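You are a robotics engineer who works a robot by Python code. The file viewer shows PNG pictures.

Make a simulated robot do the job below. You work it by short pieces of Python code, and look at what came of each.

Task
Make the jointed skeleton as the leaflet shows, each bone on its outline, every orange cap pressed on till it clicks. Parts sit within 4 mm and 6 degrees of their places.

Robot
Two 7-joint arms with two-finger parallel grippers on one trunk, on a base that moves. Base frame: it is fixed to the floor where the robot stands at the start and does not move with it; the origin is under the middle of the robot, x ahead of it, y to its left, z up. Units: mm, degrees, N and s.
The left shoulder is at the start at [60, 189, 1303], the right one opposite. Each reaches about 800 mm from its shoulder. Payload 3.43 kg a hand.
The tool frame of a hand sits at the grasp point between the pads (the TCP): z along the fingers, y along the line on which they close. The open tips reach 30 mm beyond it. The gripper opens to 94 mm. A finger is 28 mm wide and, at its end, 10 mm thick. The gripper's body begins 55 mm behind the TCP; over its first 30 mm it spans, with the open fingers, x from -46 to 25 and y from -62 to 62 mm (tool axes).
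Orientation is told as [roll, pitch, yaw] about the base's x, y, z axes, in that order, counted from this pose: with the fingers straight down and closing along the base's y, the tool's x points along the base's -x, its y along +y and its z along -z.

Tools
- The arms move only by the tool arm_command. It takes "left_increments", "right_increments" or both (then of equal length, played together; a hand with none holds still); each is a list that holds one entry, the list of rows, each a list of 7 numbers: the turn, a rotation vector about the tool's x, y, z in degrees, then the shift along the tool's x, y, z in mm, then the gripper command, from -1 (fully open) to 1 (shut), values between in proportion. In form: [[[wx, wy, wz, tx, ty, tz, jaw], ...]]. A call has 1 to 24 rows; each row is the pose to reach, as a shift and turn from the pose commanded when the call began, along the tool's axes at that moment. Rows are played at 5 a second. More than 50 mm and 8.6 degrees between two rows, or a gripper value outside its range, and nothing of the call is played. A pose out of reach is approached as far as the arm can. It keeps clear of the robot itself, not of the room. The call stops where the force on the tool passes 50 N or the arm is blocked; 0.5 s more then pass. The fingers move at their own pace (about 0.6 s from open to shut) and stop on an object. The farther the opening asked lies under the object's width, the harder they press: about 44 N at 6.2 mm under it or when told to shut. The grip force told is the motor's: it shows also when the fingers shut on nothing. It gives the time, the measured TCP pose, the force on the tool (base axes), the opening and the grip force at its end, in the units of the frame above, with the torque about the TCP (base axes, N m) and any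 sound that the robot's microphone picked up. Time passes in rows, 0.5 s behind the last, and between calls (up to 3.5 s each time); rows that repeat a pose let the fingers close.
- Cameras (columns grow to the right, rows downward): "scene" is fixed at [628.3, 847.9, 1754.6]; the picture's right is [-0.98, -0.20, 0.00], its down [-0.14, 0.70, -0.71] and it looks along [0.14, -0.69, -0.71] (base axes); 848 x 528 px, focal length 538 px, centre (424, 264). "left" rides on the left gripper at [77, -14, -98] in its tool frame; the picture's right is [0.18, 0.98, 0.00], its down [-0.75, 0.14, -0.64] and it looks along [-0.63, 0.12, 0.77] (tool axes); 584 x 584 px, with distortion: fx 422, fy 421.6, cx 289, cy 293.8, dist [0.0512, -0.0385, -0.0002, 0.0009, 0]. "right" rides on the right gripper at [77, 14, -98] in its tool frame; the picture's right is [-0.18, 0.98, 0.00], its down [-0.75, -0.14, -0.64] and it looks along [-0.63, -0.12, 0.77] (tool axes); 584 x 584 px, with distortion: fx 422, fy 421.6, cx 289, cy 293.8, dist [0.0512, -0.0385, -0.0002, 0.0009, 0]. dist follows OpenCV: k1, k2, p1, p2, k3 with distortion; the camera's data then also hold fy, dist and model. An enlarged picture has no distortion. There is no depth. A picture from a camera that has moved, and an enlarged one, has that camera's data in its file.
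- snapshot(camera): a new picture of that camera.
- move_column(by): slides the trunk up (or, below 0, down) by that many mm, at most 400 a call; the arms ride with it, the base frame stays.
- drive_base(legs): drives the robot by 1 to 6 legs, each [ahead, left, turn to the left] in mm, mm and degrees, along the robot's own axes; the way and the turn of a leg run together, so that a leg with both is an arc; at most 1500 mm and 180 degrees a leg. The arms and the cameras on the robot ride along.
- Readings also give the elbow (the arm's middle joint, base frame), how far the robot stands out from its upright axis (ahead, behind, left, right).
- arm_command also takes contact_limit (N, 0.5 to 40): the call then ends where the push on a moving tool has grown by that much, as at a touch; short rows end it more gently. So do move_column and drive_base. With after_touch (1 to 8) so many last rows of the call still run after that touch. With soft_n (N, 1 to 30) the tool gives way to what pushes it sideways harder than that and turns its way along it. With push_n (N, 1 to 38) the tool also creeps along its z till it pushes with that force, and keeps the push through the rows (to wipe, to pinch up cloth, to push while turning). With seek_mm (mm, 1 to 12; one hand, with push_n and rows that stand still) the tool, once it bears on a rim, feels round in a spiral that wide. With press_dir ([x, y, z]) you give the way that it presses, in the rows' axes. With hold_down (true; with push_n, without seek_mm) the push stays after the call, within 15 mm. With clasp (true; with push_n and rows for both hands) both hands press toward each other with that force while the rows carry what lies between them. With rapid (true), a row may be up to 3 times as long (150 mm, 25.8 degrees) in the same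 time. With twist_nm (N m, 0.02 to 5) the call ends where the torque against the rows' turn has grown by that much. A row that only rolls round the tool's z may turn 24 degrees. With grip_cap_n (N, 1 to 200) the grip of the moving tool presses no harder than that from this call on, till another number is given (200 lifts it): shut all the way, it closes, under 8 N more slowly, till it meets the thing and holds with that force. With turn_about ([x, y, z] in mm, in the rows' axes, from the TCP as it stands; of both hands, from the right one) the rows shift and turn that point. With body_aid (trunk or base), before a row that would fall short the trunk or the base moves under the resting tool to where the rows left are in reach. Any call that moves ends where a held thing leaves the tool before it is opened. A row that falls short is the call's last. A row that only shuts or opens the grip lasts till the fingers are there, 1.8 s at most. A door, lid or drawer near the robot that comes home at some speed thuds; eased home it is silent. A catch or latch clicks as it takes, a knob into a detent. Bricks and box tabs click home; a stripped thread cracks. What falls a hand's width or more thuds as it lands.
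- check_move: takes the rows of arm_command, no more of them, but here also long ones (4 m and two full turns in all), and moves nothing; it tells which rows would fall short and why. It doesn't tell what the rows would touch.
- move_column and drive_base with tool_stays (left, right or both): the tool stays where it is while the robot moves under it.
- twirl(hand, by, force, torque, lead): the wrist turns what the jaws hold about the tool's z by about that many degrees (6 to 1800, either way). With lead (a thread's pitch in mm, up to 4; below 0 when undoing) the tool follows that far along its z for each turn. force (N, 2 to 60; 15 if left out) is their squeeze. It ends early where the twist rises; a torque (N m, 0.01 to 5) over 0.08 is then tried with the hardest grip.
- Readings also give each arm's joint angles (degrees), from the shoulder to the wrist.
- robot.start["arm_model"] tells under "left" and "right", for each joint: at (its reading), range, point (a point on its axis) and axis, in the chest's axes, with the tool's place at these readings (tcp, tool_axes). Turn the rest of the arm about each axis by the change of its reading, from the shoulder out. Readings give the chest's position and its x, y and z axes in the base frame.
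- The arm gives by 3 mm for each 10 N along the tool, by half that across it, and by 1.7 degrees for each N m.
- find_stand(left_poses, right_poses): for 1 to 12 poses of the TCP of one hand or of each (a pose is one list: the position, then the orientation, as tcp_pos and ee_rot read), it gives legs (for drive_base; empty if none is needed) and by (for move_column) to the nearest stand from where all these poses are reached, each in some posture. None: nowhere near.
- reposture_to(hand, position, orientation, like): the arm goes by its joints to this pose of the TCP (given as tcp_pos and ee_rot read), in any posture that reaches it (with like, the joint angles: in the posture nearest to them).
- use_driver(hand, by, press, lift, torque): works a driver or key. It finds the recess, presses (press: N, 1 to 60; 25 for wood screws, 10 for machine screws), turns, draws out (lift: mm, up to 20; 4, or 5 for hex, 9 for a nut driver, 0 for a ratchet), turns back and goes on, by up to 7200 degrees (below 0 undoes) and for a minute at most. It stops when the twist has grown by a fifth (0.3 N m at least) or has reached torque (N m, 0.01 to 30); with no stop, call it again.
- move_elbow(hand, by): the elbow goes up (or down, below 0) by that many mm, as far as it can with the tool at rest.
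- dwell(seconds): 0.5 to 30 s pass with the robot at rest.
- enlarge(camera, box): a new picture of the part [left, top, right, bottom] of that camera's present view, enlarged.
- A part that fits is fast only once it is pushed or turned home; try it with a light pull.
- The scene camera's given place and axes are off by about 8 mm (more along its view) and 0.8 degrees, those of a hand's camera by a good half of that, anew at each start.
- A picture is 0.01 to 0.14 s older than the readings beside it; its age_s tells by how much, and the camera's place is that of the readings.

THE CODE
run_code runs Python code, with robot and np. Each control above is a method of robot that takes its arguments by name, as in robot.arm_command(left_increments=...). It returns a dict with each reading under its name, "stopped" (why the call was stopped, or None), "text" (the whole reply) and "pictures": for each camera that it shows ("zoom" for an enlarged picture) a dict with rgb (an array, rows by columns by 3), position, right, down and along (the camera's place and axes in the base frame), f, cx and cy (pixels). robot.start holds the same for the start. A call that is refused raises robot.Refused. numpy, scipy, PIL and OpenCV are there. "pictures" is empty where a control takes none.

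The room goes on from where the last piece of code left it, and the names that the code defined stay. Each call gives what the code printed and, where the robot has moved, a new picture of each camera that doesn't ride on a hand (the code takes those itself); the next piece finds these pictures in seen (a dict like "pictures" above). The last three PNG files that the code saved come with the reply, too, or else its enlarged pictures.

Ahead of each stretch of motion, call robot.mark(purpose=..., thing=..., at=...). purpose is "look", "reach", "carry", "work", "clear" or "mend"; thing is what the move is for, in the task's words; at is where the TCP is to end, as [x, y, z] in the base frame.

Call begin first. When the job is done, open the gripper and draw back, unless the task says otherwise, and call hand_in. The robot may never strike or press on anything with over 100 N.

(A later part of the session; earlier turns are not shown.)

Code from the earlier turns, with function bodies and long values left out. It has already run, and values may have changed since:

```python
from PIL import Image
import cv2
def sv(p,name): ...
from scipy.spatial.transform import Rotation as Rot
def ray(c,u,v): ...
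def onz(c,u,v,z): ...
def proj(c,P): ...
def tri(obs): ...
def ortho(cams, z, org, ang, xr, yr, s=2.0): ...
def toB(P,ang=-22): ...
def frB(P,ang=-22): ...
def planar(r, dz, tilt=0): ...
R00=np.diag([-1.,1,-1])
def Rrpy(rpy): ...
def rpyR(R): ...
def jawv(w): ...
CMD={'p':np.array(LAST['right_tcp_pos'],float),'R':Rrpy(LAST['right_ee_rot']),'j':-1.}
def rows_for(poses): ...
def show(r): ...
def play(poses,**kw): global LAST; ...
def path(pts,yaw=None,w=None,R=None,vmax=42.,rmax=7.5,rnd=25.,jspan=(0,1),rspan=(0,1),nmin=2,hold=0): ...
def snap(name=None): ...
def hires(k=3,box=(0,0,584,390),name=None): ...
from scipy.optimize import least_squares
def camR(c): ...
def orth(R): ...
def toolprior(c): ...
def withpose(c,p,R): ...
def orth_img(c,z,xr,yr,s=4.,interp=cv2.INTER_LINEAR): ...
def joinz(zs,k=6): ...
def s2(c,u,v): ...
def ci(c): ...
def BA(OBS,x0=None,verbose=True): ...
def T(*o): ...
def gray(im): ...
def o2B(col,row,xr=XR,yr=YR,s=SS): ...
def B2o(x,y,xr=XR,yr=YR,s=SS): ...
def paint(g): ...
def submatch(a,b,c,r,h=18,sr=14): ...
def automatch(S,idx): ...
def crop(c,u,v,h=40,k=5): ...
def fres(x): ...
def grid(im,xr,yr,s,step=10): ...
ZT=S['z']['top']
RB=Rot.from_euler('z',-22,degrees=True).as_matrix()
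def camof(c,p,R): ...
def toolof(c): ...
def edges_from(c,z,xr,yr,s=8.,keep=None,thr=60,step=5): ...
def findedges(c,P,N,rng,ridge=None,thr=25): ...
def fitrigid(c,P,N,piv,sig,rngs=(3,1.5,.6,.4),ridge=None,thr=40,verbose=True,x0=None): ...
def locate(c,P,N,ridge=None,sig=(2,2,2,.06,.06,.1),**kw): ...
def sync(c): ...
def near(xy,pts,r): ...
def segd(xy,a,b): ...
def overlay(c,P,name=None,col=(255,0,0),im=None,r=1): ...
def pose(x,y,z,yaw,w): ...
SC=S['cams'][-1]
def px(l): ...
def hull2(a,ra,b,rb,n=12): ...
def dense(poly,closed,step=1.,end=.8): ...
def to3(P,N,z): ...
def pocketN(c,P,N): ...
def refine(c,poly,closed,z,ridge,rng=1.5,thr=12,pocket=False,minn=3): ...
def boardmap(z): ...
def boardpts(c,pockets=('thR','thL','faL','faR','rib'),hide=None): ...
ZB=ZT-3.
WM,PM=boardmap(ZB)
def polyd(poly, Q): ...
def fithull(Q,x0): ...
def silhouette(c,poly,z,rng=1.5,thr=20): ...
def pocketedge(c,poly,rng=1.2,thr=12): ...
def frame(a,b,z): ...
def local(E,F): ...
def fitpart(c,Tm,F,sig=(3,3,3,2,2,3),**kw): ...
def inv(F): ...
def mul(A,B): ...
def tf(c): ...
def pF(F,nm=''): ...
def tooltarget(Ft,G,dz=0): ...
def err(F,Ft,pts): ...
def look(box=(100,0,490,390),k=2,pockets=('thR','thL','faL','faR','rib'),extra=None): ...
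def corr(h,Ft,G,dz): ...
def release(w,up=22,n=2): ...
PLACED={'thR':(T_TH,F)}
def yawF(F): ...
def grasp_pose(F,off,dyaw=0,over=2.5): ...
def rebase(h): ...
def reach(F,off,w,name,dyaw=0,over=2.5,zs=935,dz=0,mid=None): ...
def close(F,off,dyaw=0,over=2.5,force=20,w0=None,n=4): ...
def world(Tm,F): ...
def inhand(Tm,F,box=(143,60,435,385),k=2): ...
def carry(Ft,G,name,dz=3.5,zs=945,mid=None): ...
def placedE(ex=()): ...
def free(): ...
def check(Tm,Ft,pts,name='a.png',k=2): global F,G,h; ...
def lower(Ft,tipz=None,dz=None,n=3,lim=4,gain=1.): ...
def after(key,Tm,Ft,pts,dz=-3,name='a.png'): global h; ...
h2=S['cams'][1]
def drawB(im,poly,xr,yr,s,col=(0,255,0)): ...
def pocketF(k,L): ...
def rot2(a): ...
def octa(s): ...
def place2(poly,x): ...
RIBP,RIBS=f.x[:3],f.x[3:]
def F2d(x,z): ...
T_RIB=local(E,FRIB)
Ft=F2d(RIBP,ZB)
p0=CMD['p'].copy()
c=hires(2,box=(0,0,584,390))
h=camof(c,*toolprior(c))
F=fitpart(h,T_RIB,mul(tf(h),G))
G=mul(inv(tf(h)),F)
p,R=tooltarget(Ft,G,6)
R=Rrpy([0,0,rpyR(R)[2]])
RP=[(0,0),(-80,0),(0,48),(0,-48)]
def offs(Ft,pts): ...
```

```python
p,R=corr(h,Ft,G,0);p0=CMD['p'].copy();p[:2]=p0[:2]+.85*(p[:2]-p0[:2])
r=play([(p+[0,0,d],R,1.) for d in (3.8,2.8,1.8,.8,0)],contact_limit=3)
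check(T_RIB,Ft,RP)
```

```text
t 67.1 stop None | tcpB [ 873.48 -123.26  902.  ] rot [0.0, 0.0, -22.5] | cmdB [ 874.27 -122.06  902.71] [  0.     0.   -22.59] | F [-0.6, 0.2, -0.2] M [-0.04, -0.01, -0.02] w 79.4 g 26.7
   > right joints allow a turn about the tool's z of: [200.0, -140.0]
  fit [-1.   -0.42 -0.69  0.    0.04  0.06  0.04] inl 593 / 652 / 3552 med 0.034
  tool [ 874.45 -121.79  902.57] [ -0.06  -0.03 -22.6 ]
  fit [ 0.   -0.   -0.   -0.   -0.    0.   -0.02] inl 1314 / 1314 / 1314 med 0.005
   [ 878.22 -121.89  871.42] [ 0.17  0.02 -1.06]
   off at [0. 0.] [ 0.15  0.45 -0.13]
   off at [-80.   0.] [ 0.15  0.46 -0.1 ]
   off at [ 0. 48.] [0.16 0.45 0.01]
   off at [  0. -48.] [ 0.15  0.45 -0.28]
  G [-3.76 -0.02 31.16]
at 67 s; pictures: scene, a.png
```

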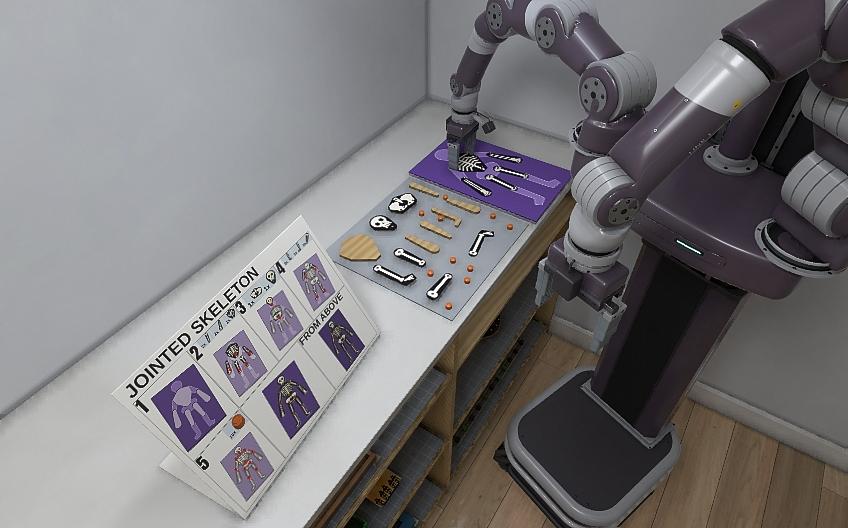

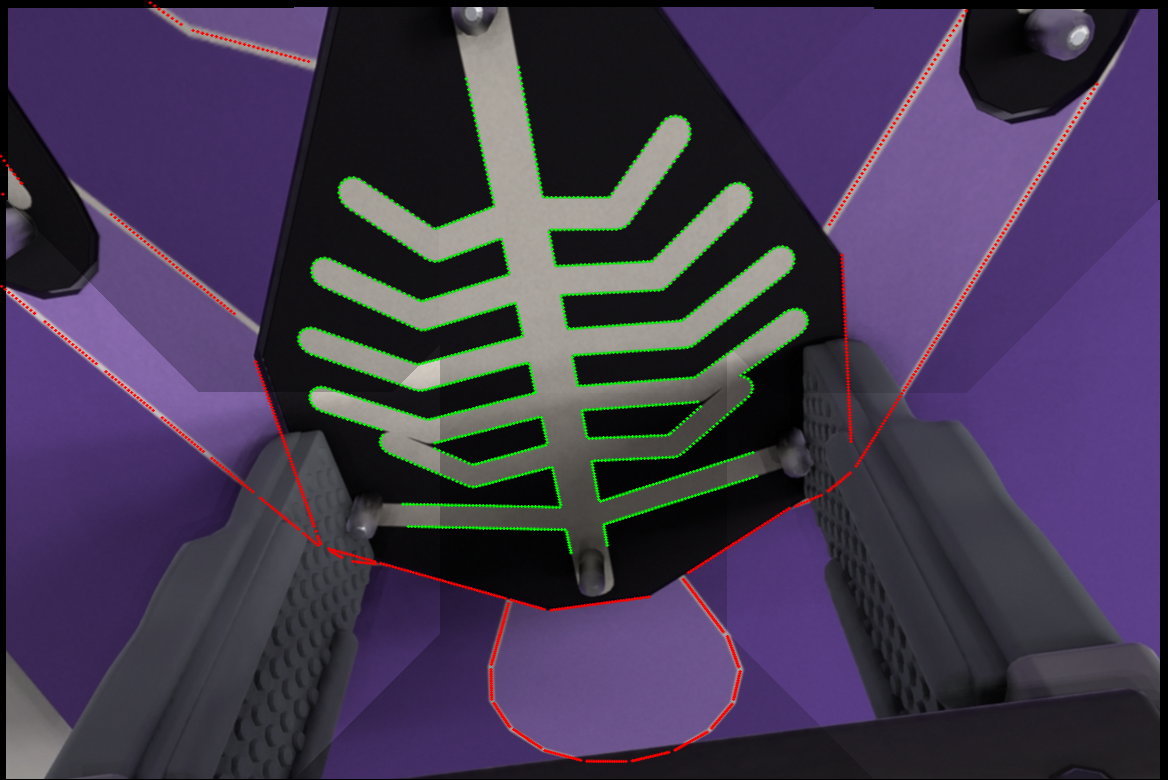

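```python
robot.mark(purpose='clear',thing='ribcage',at=list(CMD['p']+[0,0,28]))
r=release(88,28,2)
after('rib',T_RIB,Ft,RP,dz=0)
xr,yr=(860,955),(70,260)
Image.fromarray(np.vstack([grid(cv2.convertScaleAbs(orth_img(c,ZT,xr,yr,7,cv2.INTER_CUBIC)[0],alpha=1.1,beta=15),xr,yr,7) for c in (h2,SC)])).save('b.png')
def pt(k,q): F=PLACED[k][1];return toB(F[1]+F[0]@np.r_[q,0])[:2]
PIN=lambda:dict(waist=pt('rib',(-70.87,0)),neck=pt('rib',(19.1,0)),shL=pt('rib',(-.7,37.85)),shR=pt('rib',(-.7,-37.85)),hipL=pt('thL',(0,0)),hipR=pt('thR',(0,0)),knL=pt('thL',(-80.4,0)),knR=pt('thR',(-80.4,0)),elL=pt('faL',(0,0)),elR=pt('faR',(0,0)))
q=PIN();print(q)
for a,b in [('waist','hipL'),('waist','hipR'),('hipL','hipR'),('shL','elL'),('shR','elR')]:print(a,b,np.linalg.norm(q[a]-q[b]))
```

```text
t 68.5 stop None | tcpB [ 873.42 -121.78  930.8 ] rot [0.0, -0.1, -22.5] | cmdB [ 874.27 -122.06  930.71] [  0.     0.   -22.59] | F [-0.7, 1.0, 0.3] M [0.02, -0.02, -0.03] w 87.5 g 0.0
   > right joints allow a turn about the tool's z of: [190.0, -140.0]
  fit [-0.65  0.02  0.67  0.02  0.06  0.07  0.02] inl 603 / 640 / 3284 med 0.020
  tool [ 874.43 -121.68  930.03] [ -0.06  -0.1  -22.55]
  fit [ 0.31  0.31 -0.38  0.07 -0.03  0.04 -0.03] inl 1314 / 1314 / 1314 med 0.005
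   [ 878.24 -121.92  871.18] [ 0.07  0.   -1.01]
   off at [0. 0.] [ 0.17  0.42 -0.38]
   off at [-80.   0.] [ 0.17  0.36 -0.37]
   off at [ 0. 48.] [ 0.13  0.42 -0.32]
   off at [  0. -48.] [ 0.21  0.42 -0.44]
{'waist': array([ 807.38, -120.67]), 'neck': array([ 897.34, -122.25]), 'shL': array([878.21, -84.06]), 'shR': array([ 876.87, -159.75]), 'hipL': array([770.04, -95.98]), 'hipR': array([ 768.79, -143.58]), 'knL': array([690.48, -84.4 ]), 'knR': array([ 688.91, -152.66]), 'elL': array([823.17, -49.75]), 'elR': array([ 820.62, -193.51])}
waist hipL 44.76443943428856
waist hipR 44.87958873244502
hipL hipR 47.615498176411144
shL elL 64.85448422637356
shR elR 65.60608486983824
at 68 s; pictures: scene, a.png, b.png
```

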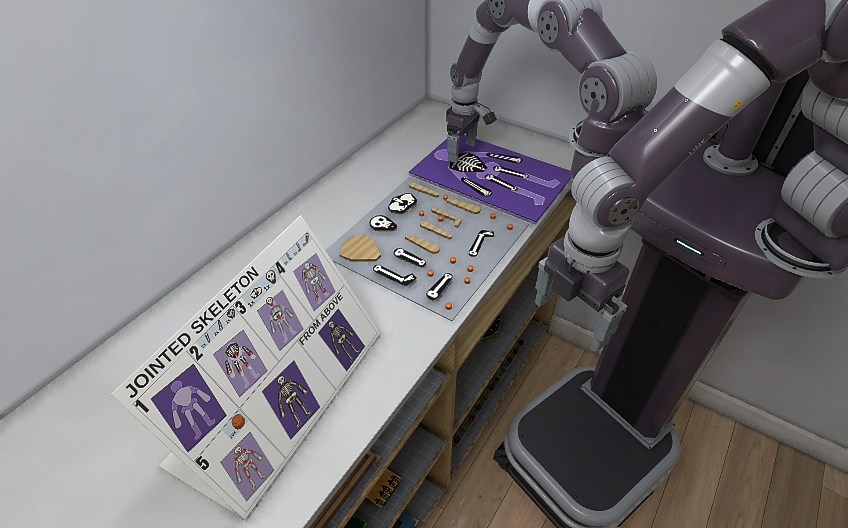

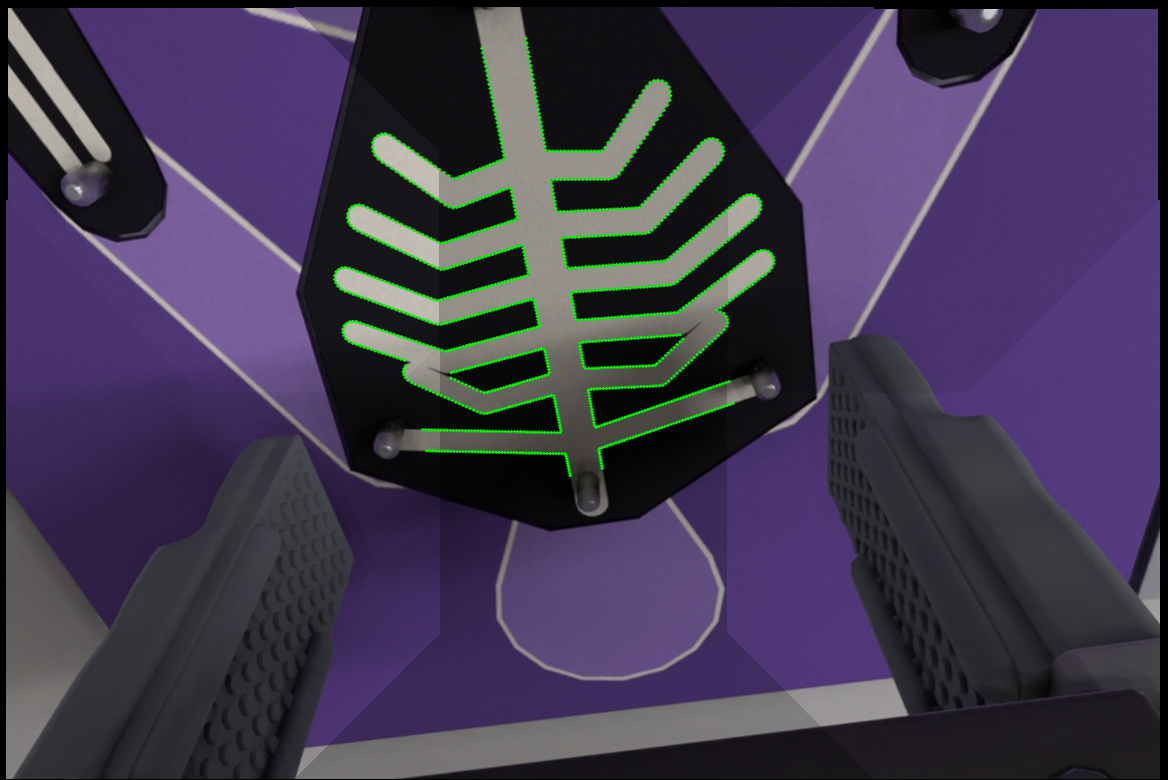

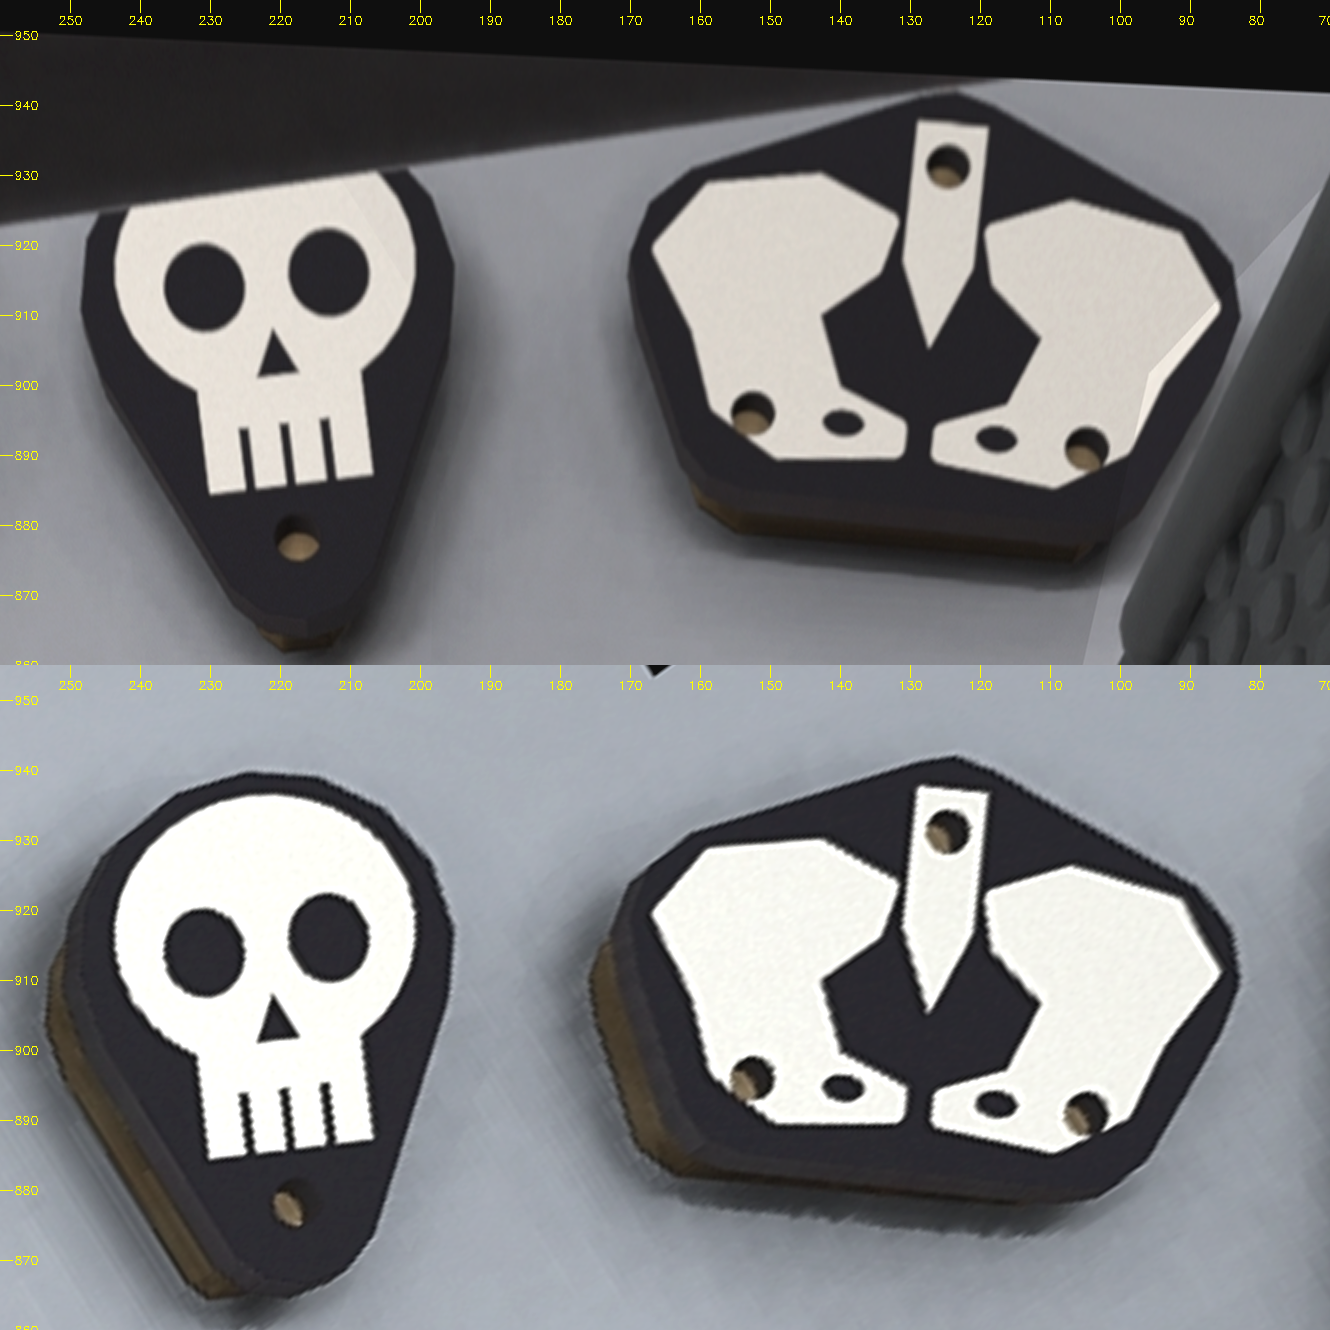

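```python
def hole(c,q,z,r=3.1,rng=.8,thr=25,sign=1):
    q=np.array(q,float)
    for _ in range(2):
        t=np.radians(np.arange(0,360,6));N=np.c_[np.cos(t),np.sin(t)];P3,N3=to3(q+r*N,sign*N,z);tg,n,sc,ok=findedges(c,P3,N3,rng,None,thr)
        Q=np.array([toB(onz(c,u,v,z))[:2] for u,v in tg[ok]])
        s=least_squares(lambda x:np.r_[np.linalg.norm(Q-x[:2],axis=1)-x[2],(x[2]-3.1)*.5],np.r_[q,r],loss='cauchy',f_scale=.06);q=s.x[:2]
    print('  hole',s.x,len(Q),'med %.3f'%np.median(np.abs(s.fun)));return q
hw,hl,hr=[hole(h2,q,ZT) for q in [(931.3,124.6),(895.9,152.5),(891.0,104.8)]]
FPV=frame(hw,(hl+hr)/2,ZT);pF(FPV)
E=edges_from(h2,ZT,(878,945),(80,173),keep=lambda xy:~near(xy,[hw,hl,hr],4)&(xy[:,0]<940)&(xy[:,1]>85)&(xy[:,1]<168)&(xy[:,0]>884))
T_PV=local(E,FPV);print(len(E[0]))
r=reach(FPV,(-19.1,0),74,'pelvis',dyaw=-90,over=2.5,zs=938)
c=hires(3,box=(0,0,584,390));h=locate(c,*world(T_PV,FPV));overlay(h,world(T_PV,FPV)[0],'a.png');print(toB(grasp_pose(FPV,(-19.1,0),-90)[0]),r['right_joint angles']);HPV=h
```

```text
hole [931.22 124.6    3.09] 60 med 0.012
  hole [896.   152.48   3.1 ] 51 med 0.013
  hole [890.92 104.79   3.12] 52 med 0.011
   [931.22 124.6  874.55] [ 0.   0.  -6.1]
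557
t 74.1 stop None | tcpB [911.08 125.1  902.8 ] rot [0.1, -0.1, -118.0] | cmdB [912.23 126.63 902.05] [   0.     0.  -118.1] | F [-0.3, 0.5, -0.4] M [-0.01, 0.0, -0.02] w 74.3 g 0.2
   > right joints allow a turn about the tool's z of: [70.0, -270.0]
  fit [-0.23 -0.17 -0.03 -0.01  0.02  0.02  0.09] inl 557 / 557 / 557 med 0.017
  tool [911.67 125.59 902.28] [   0.13   -0.15 -118.06]
[912.23 126.63 902.05] [65.2, 67.1, 18.9, 68.5, -0.5, 25.3, 101.0]
at 74 s; pictures: scene, a.png
```

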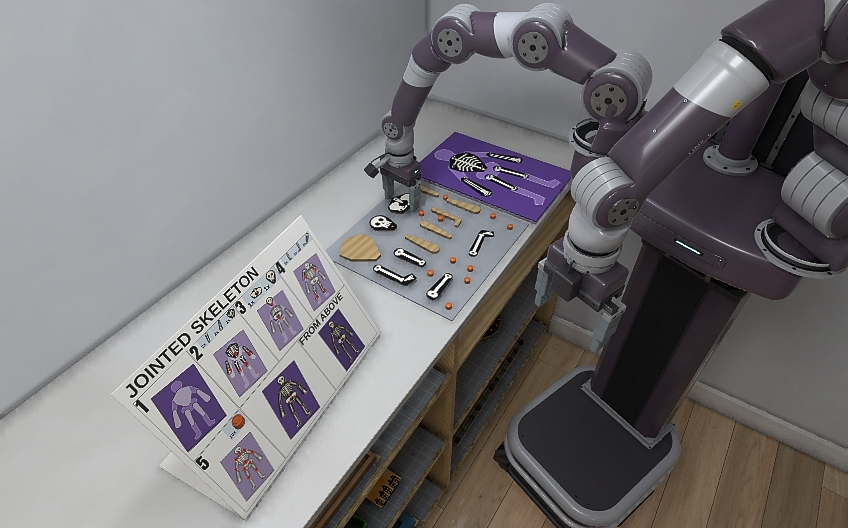

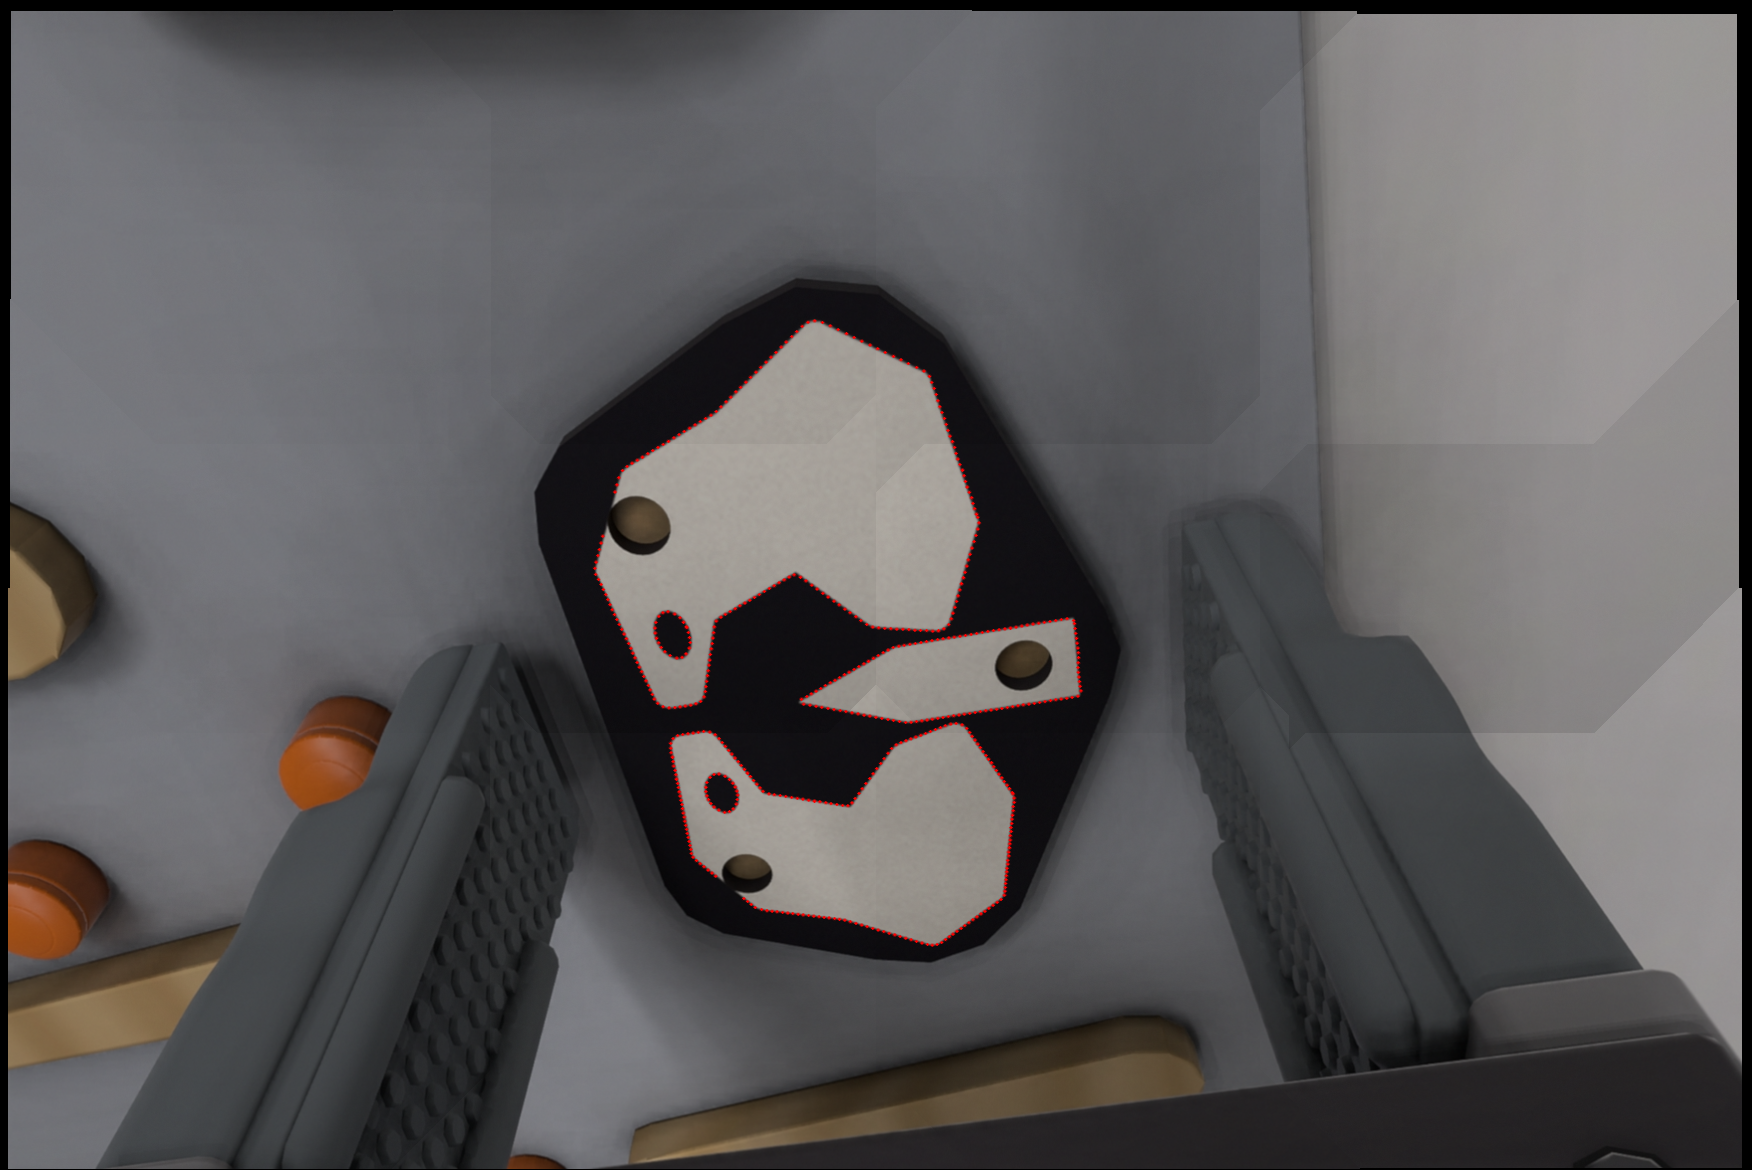

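```python
E=edges_from(h,ZT,(878,945),(80,173),thr=40,keep=lambda xy:~near(xy,[hw,hl,hr],4)&(xy[:,0]<940)&(xy[:,1]>85)&(xy[:,1]<168)&(xy[:,0]>884))
T_PV=local(E,FPV);print(len(E[0]))
def loc(F,q): return ((frB([q[0],q[1],F[1][2]])-F[1])@F[0])[:2]
HPVs=np.array([loc(FPV,hole(h,q,ZT)) for q in (hw,hl,hr)]);print(HPVs)
def bestfit(A,B,z):
    A,B=np.array(A),np.array(B);a,b=A-A.mean(0),B-B.mean(0);th=np.degrees(np.arctan2((a[:,0]*b[:,1]-a[:,1]*b[:,0]).sum(),(a*b).sum()))
    t=B.mean(0)-rot2(th)@A.mean(0);print('  best fit',t,th,'left',(A@rot2(th).T+t-B).round(2).tolist());return F2d([*t,th],z)
q=PIN();Ft=bestfit(HPVs,[q['waist'],q['hipL'],q['hipR']],ZB+3)
rebase(h)
r=close(FPV,(-19.1,0),-90,over=2.6,w0=67,force=20)
G,h=inhand(T_PV,FPV,box=(100,50,400,345))
if 55<r['right_gripper_width']<62:
    r=carry(Ft,G,'pelvis',dz=13)
    check(T_PV,Ft,HPVs,k=3)
```

```text
557
  hole [931.33 124.62   3.24] 60 med 0.005
  hole [896.08 152.49   3.24] 56 med 0.010
  hole [891.   104.8    3.21] 55 med 0.010
[[  0.11   0.03]
 [-37.91  24.  ]
 [-37.89 -23.96]]
  best fit [ 807.29 -120.73] -1.446770011555373 left [[0.02, -0.04], [-0.04, 0.19], [0.02, -0.15]]
t 76.0 stop None | tcpB [911.74 126.13 901.8 ] rot [0.1, -0.1, -118.0] | cmdB [912.23 126.63 901.95] [   0.     0.  -118.1] | F [1.6, 0.3, 0.8] M [0.03, -0.03, 0.03] w 59.0 g 16.6
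   > right joints allow a turn about the tool's z of: [70.0, -270.0]
  fit [-0.84 -0.74  0.07  0.07  0.25  0.36 -0.02] inl 557 / 557 / 557 med 0.005
  tool [912.29 126.71 902.03] [   0.38   -0.   -118.37]
  G [-0.   18.87 27.6 ] [ 0.    0.38 90.27]
t 79.6 stop None | tcpB [ 788.25 -120.81  915.8 ] rot [0.2, 0.1, -113.6] | cmdB [ 788.25 -120.16  915.03] [   0.      0.   -113.71] | F [0.1, -0.4, 0.1] M [0.0, -0.02, 0.03] w 59.0 g 17.1
   > right joints allow a turn about the tool's z of: [110.0, -230.0]
  fit [ 0.88 -0.68  0.37  0.03 -0.08  0.11 -0.  ] inl 2016 / 2156 / 4598 med 0.018
  tool [ 788.02 -120.38  914.81] [   0.21    0.07 -113.72]
  fit [ 0.02 -0.01  0.01  0.01 -0.02  0.    0.  ] inl 557 / 557 / 557 med 0.003
   [ 807.01 -120.92  887.3 ] [ 0.09  0.15 -1.45]
   off at [0.11 0.03] [-0.29 -0.19 12.75]
   off at [-37.91  24.  ] [-0.29 -0.19 12.88]
   off at [-37.89 -23.96] [-0.29 -0.19 12.81]
  G [-0.   18.9  27.58]
at 80 s; pictures: scene, a.png
```

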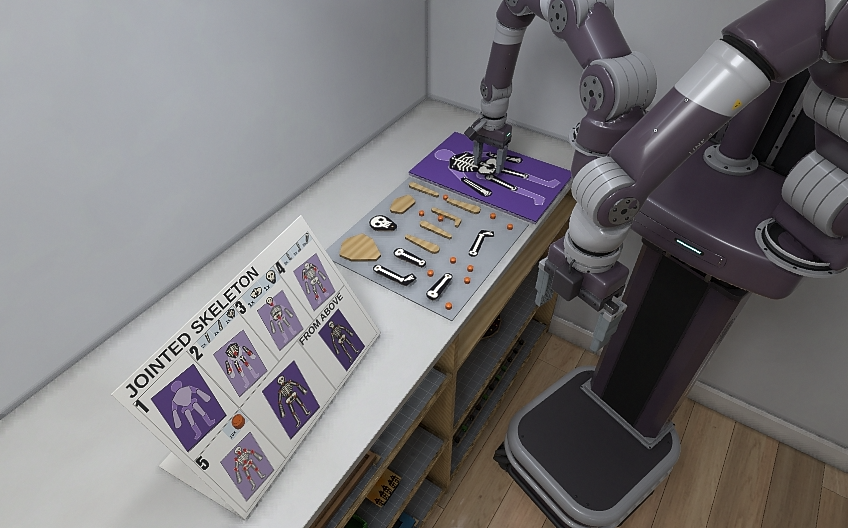

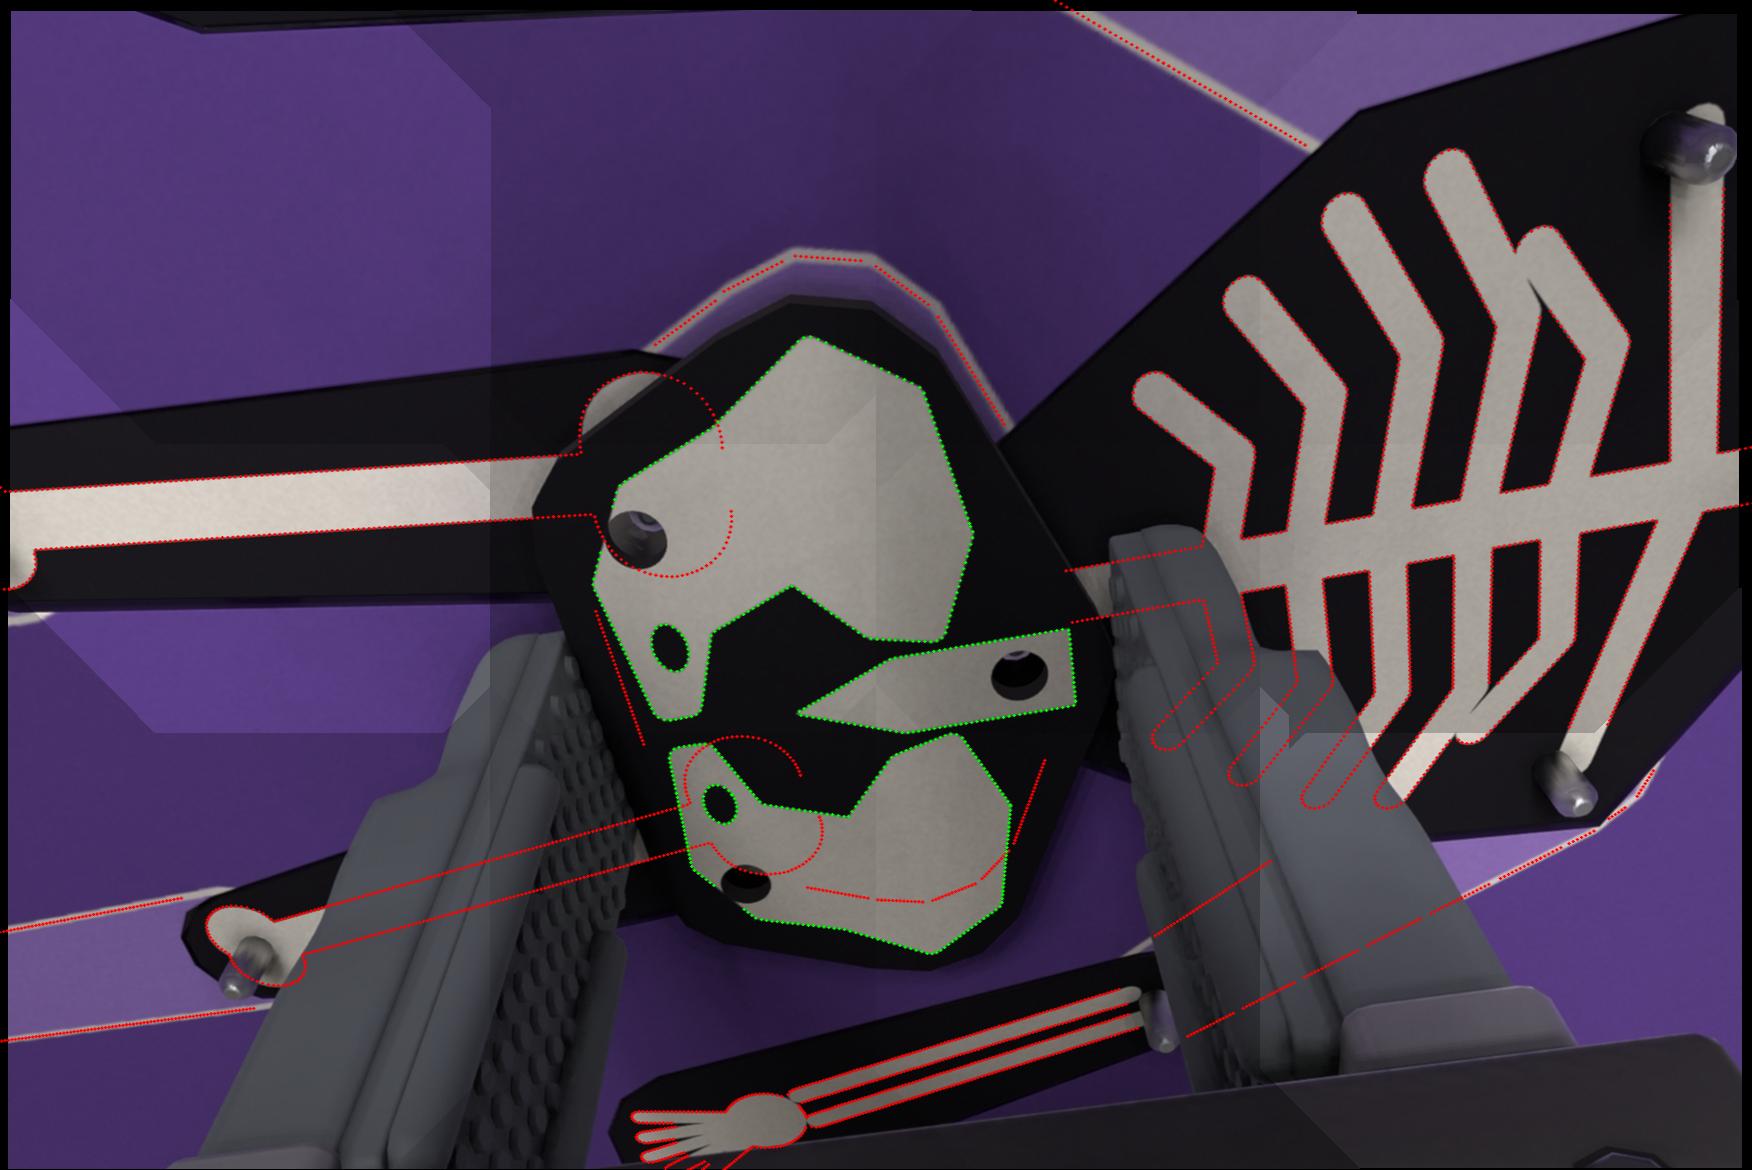

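```python
r=lower(Ft,dz=.2,gain=.7,n=6,lim=4)
check(T_PV,Ft,HPVs)
```

```text
t 81.3 stop None | tcpB [ 788.03 -120.26  902.9 ] rot [0.2, 0.1, -113.6] | cmdB [ 788.17 -120.22  902.22] [   0.      0.   -113.72] | F [0.3, 0.4, -0.2] M [0.01, 0.0, -0.02] w 59.0 g 16.7
   > right joints allow a turn about the tool's z of: [110.0, -230.0]
  fit [ 0.43  0.14  0.02  0.12  0.12 -0.03 -0.02] inl 1517 / 1721 / 4598 med 0.032
  tool [ 788.89 -120.37  902.4 ] [   0.35    0.06 -113.57]
  fit [-0.02  0.01 -0.04 -0.03  0.01 -0.01 -0.02] inl 553 / 554 / 557 med 0.005
   [ 807.93 -120.87  874.89] [ 0.04  0.01 -1.31]
   off at [0.11 0.03] [ 0.64 -0.14  0.34]
   off at [-37.91  24.  ] [ 0.58 -0.23  0.36]
   off at [-37.89 -23.96] [ 0.69 -0.23  0.33]
  G [-0.01 18.87 27.63]
at 81 s; pictures: scene, a.png
```

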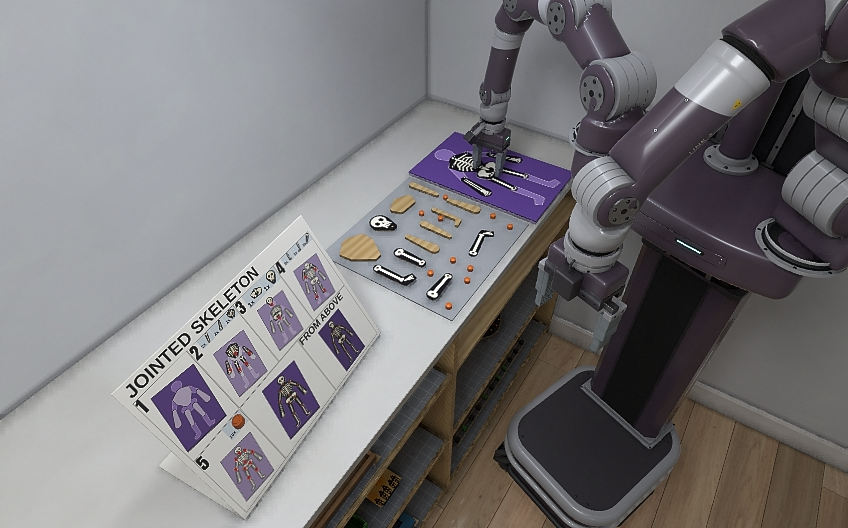

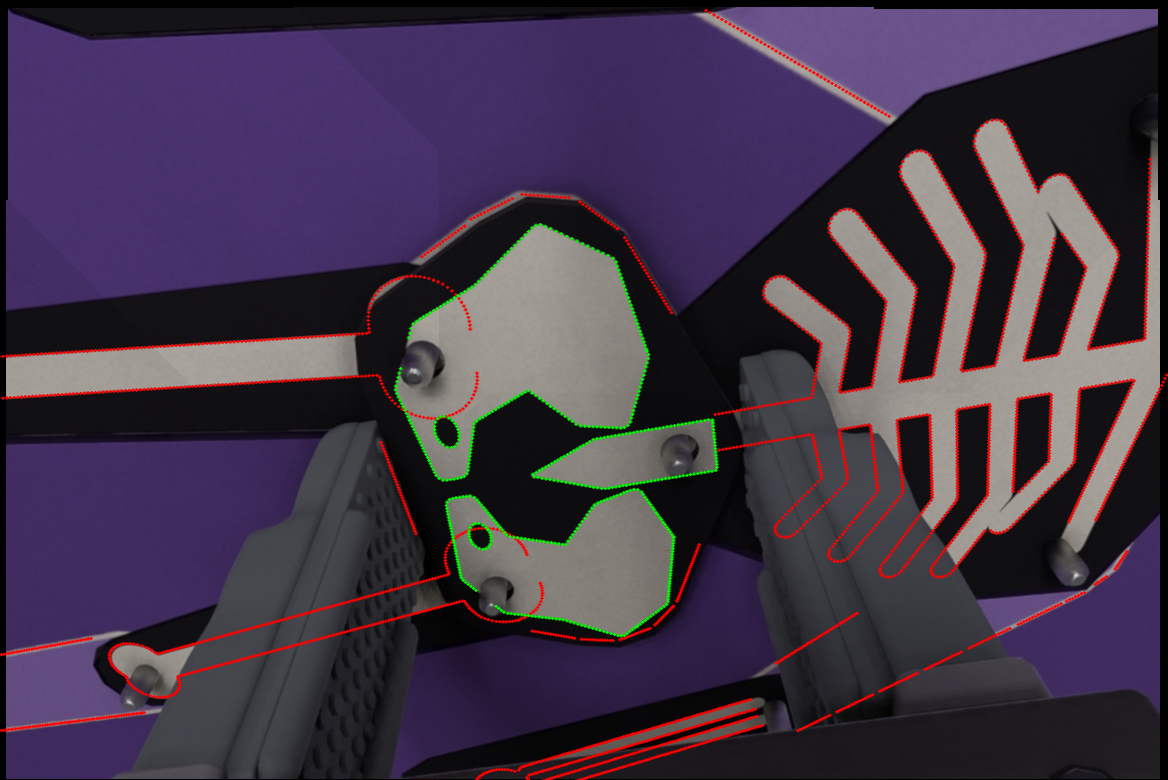

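```python
robot.mark(purpose='clear',thing='pelvis',at=list(CMD['p']+[0,0,28]))
r=release(68,28,2)
after('pv',T_PV,Ft,HPVs,dz=0)
def refit(keys,c):
    for k in keys:
        Tm,F0=PLACED[k];F=fitpart(c,Tm,F0,sig=(1,1,.05,.03,.03,1),rngs=(1.,.5,.4));print('  ',k,RB.T@(F[1]-F0[1]),yawF(F)-yawF(F0));PLACED[k]=(Tm,F)
def ngon(x,n=16):
    t=np.radians(x[3])+np.arange(n)*2*np.pi/n;return x[:2]+x[2]*np.c_[np.cos(t),np.sin(t)]
Q=WM[0][(WM[0][:,0]>925)]
f=least_squares(lambda x:polyd(ngon(x),Q),[933,-123,28,-1],loss='cauchy',f_scale=.1);print('outline',f.x,np.median(np.abs(f.fun)));SKO=f.x
x=np.array([914,221.8,26.7,6.4])
for rg in (1.5,.7):
    Q=np.r_[silhouette(SC,ngon(x),ZT,rng=rg,thr=50),silhouette(h2,ngon(x),ZT,rng=rg,thr=50)];Q=Q[Q[:,0]>908]
    f=least_squares(lambda x:polyd(ngon(x),Q),x,loss='cauchy',f_scale=.1);x=f.x;print('skull',x,np.median(np.abs(f.fun)),len(Q))
xsk=x;hs=np.array([878.1,217.6]);FSK=frame(x[:2],hs,ZT);pF(FSK)
E=edges_from(SC,ZT,(880,942),(195,250),keep=lambda xy:(np.linalg.norm(xy-xsk[:2],axis=1)<23.5)|(segd(xy,xsk[:2],(890,219))<14));T_SK=local(E,FSK);print(len(E[0]))
xr,yr=(860,945),(190,255)
Image.fromarray(np.hstack([drawB(cv2.convertScaleAbs(orth_img(c,ZT,xr,yr,8,cv2.INTER_CUBIC)[0],alpha=1.5,beta=15),ngon(xsk),xr,yr,8) for c in (h2,SC)])).save('b.png')
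```

```text
t 82.7 stop None | tcpB [ 787.49 -120.26  931.3 ] rot [0.2, 0.1, -113.6] | cmdB [ 788.17 -120.22  930.22] [   0.      0.   -113.72] | F [0.4, -0.6, 0.1] M [-0.01, -0.01, -0.01] w 68.1 g 0.0
   > right joints allow a turn about the tool's z of: [110.0, -230.0]
  fit [-0.3   0.3   0.79  0.11  0.13 -0.02 -0.03] inl 2137 / 2328 / 4598 med 0.033
  tool [ 788.06 -120.31  930.59] [   0.39    0.07 -113.59]
  fit [ 0.2  -0.12 -0.65 -0.1  -0.05  0.1  -0.03] inl 553 / 554 / 557 med 0.005
   [ 807.52 -120.73  873.93] [-0.08 -0.08 -1.34]
   off at [0.11 0.03] [ 0.23  0.   -0.62]
   off at [-37.91  24.  ] [ 0.18 -0.06 -0.71]
   off at [-37.89 -23.96] [ 0.27 -0.07 -0.64]
outline [ 932.11 -123.39   27.72   -1.77] 0.07353142753589736
skull [913.09 221.74  27.07   7.2 ] 0.06713538797271212 184
skull [913.08 221.75  27.08   7.22] 0.07127986633435057 180
   [913.08 221.75 874.55] [0.   0.   6.76]
454
at 83 s; pictures: scene, a.png, b.png
```

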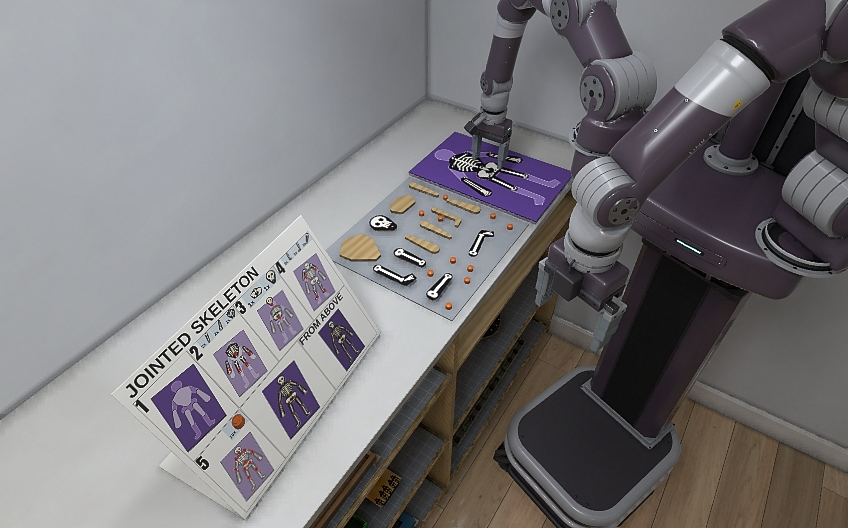

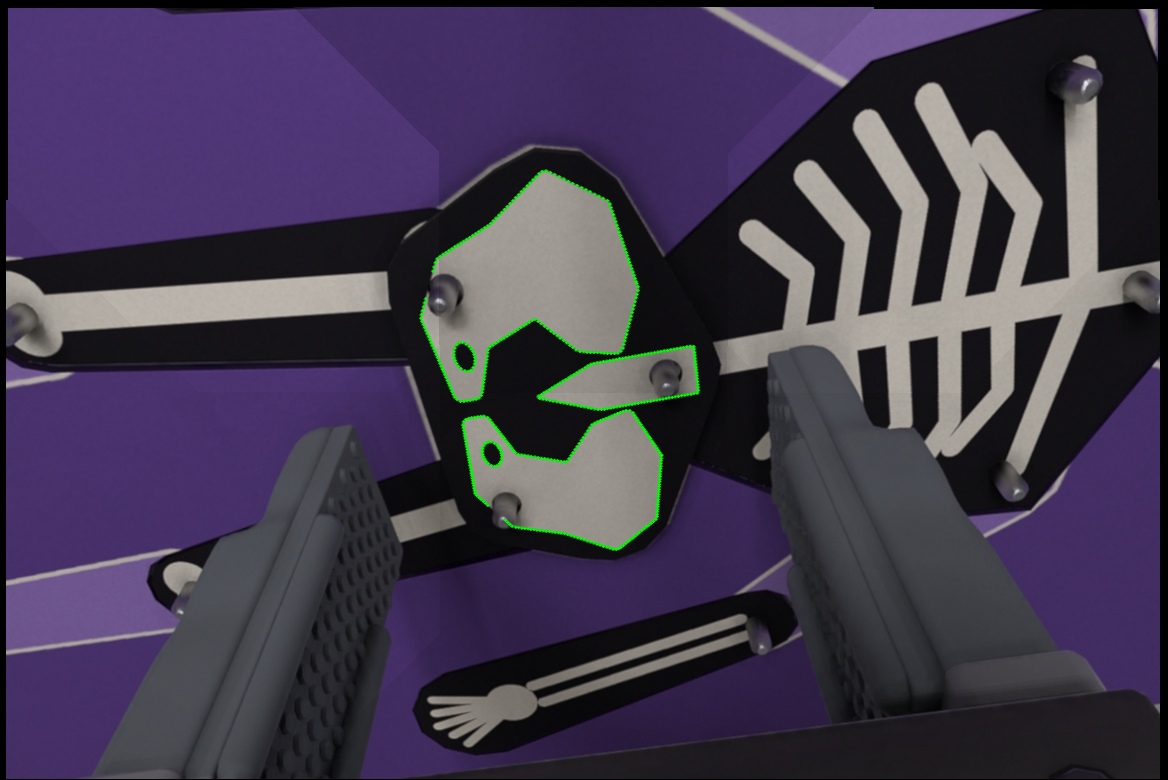

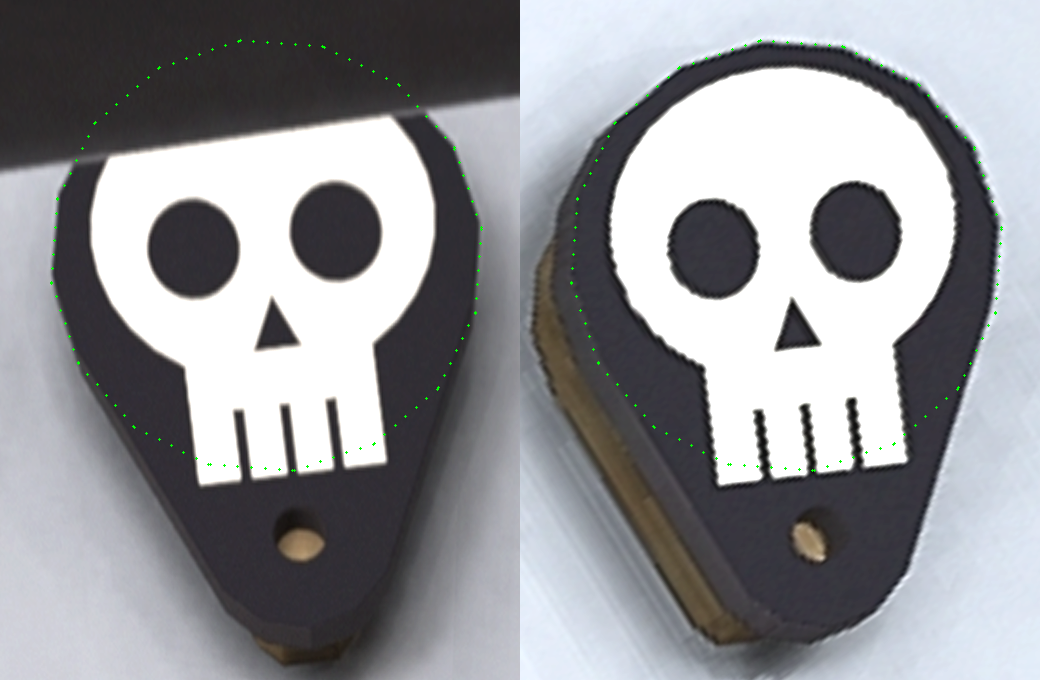

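```python
r=reach(FSK,(0,0),66,'skull',dyaw=-11,over=2.5,zs=938)
c=hires(3,box=(95,0,485,390));h=locate(c,*world(T_SK,FSK));overlay(h,world(T_SK,FSK)[0],'a.png');print(toB(grasp_pose(FSK,(0,0),-11)[0]));HSK=h
```

```text
t 88.1 stop None | tcpB [914.28 222.61 902.  ] rot [0.1, -0.2, -26.3] | cmdB [913.08 221.75 902.05] [  0.     0.   -26.24] | F [-0.7, 0.3, 0.1] M [0.02, -0.02, 0.0] w 66.7 g 0.0
   > right joints allow a turn about the tool's z of: [150.0, -190.0]
  fit [ 0.12 -0.31  0.39  0.    0.    0.03  0.01] inl 448 / 454 / 454 med 0.035
  tool [914.39 222.63 901.73] [  0.    -0.23 -26.33]
[913.08 221.75 902.05]
at 88 s; pictures: scene, a.png
```

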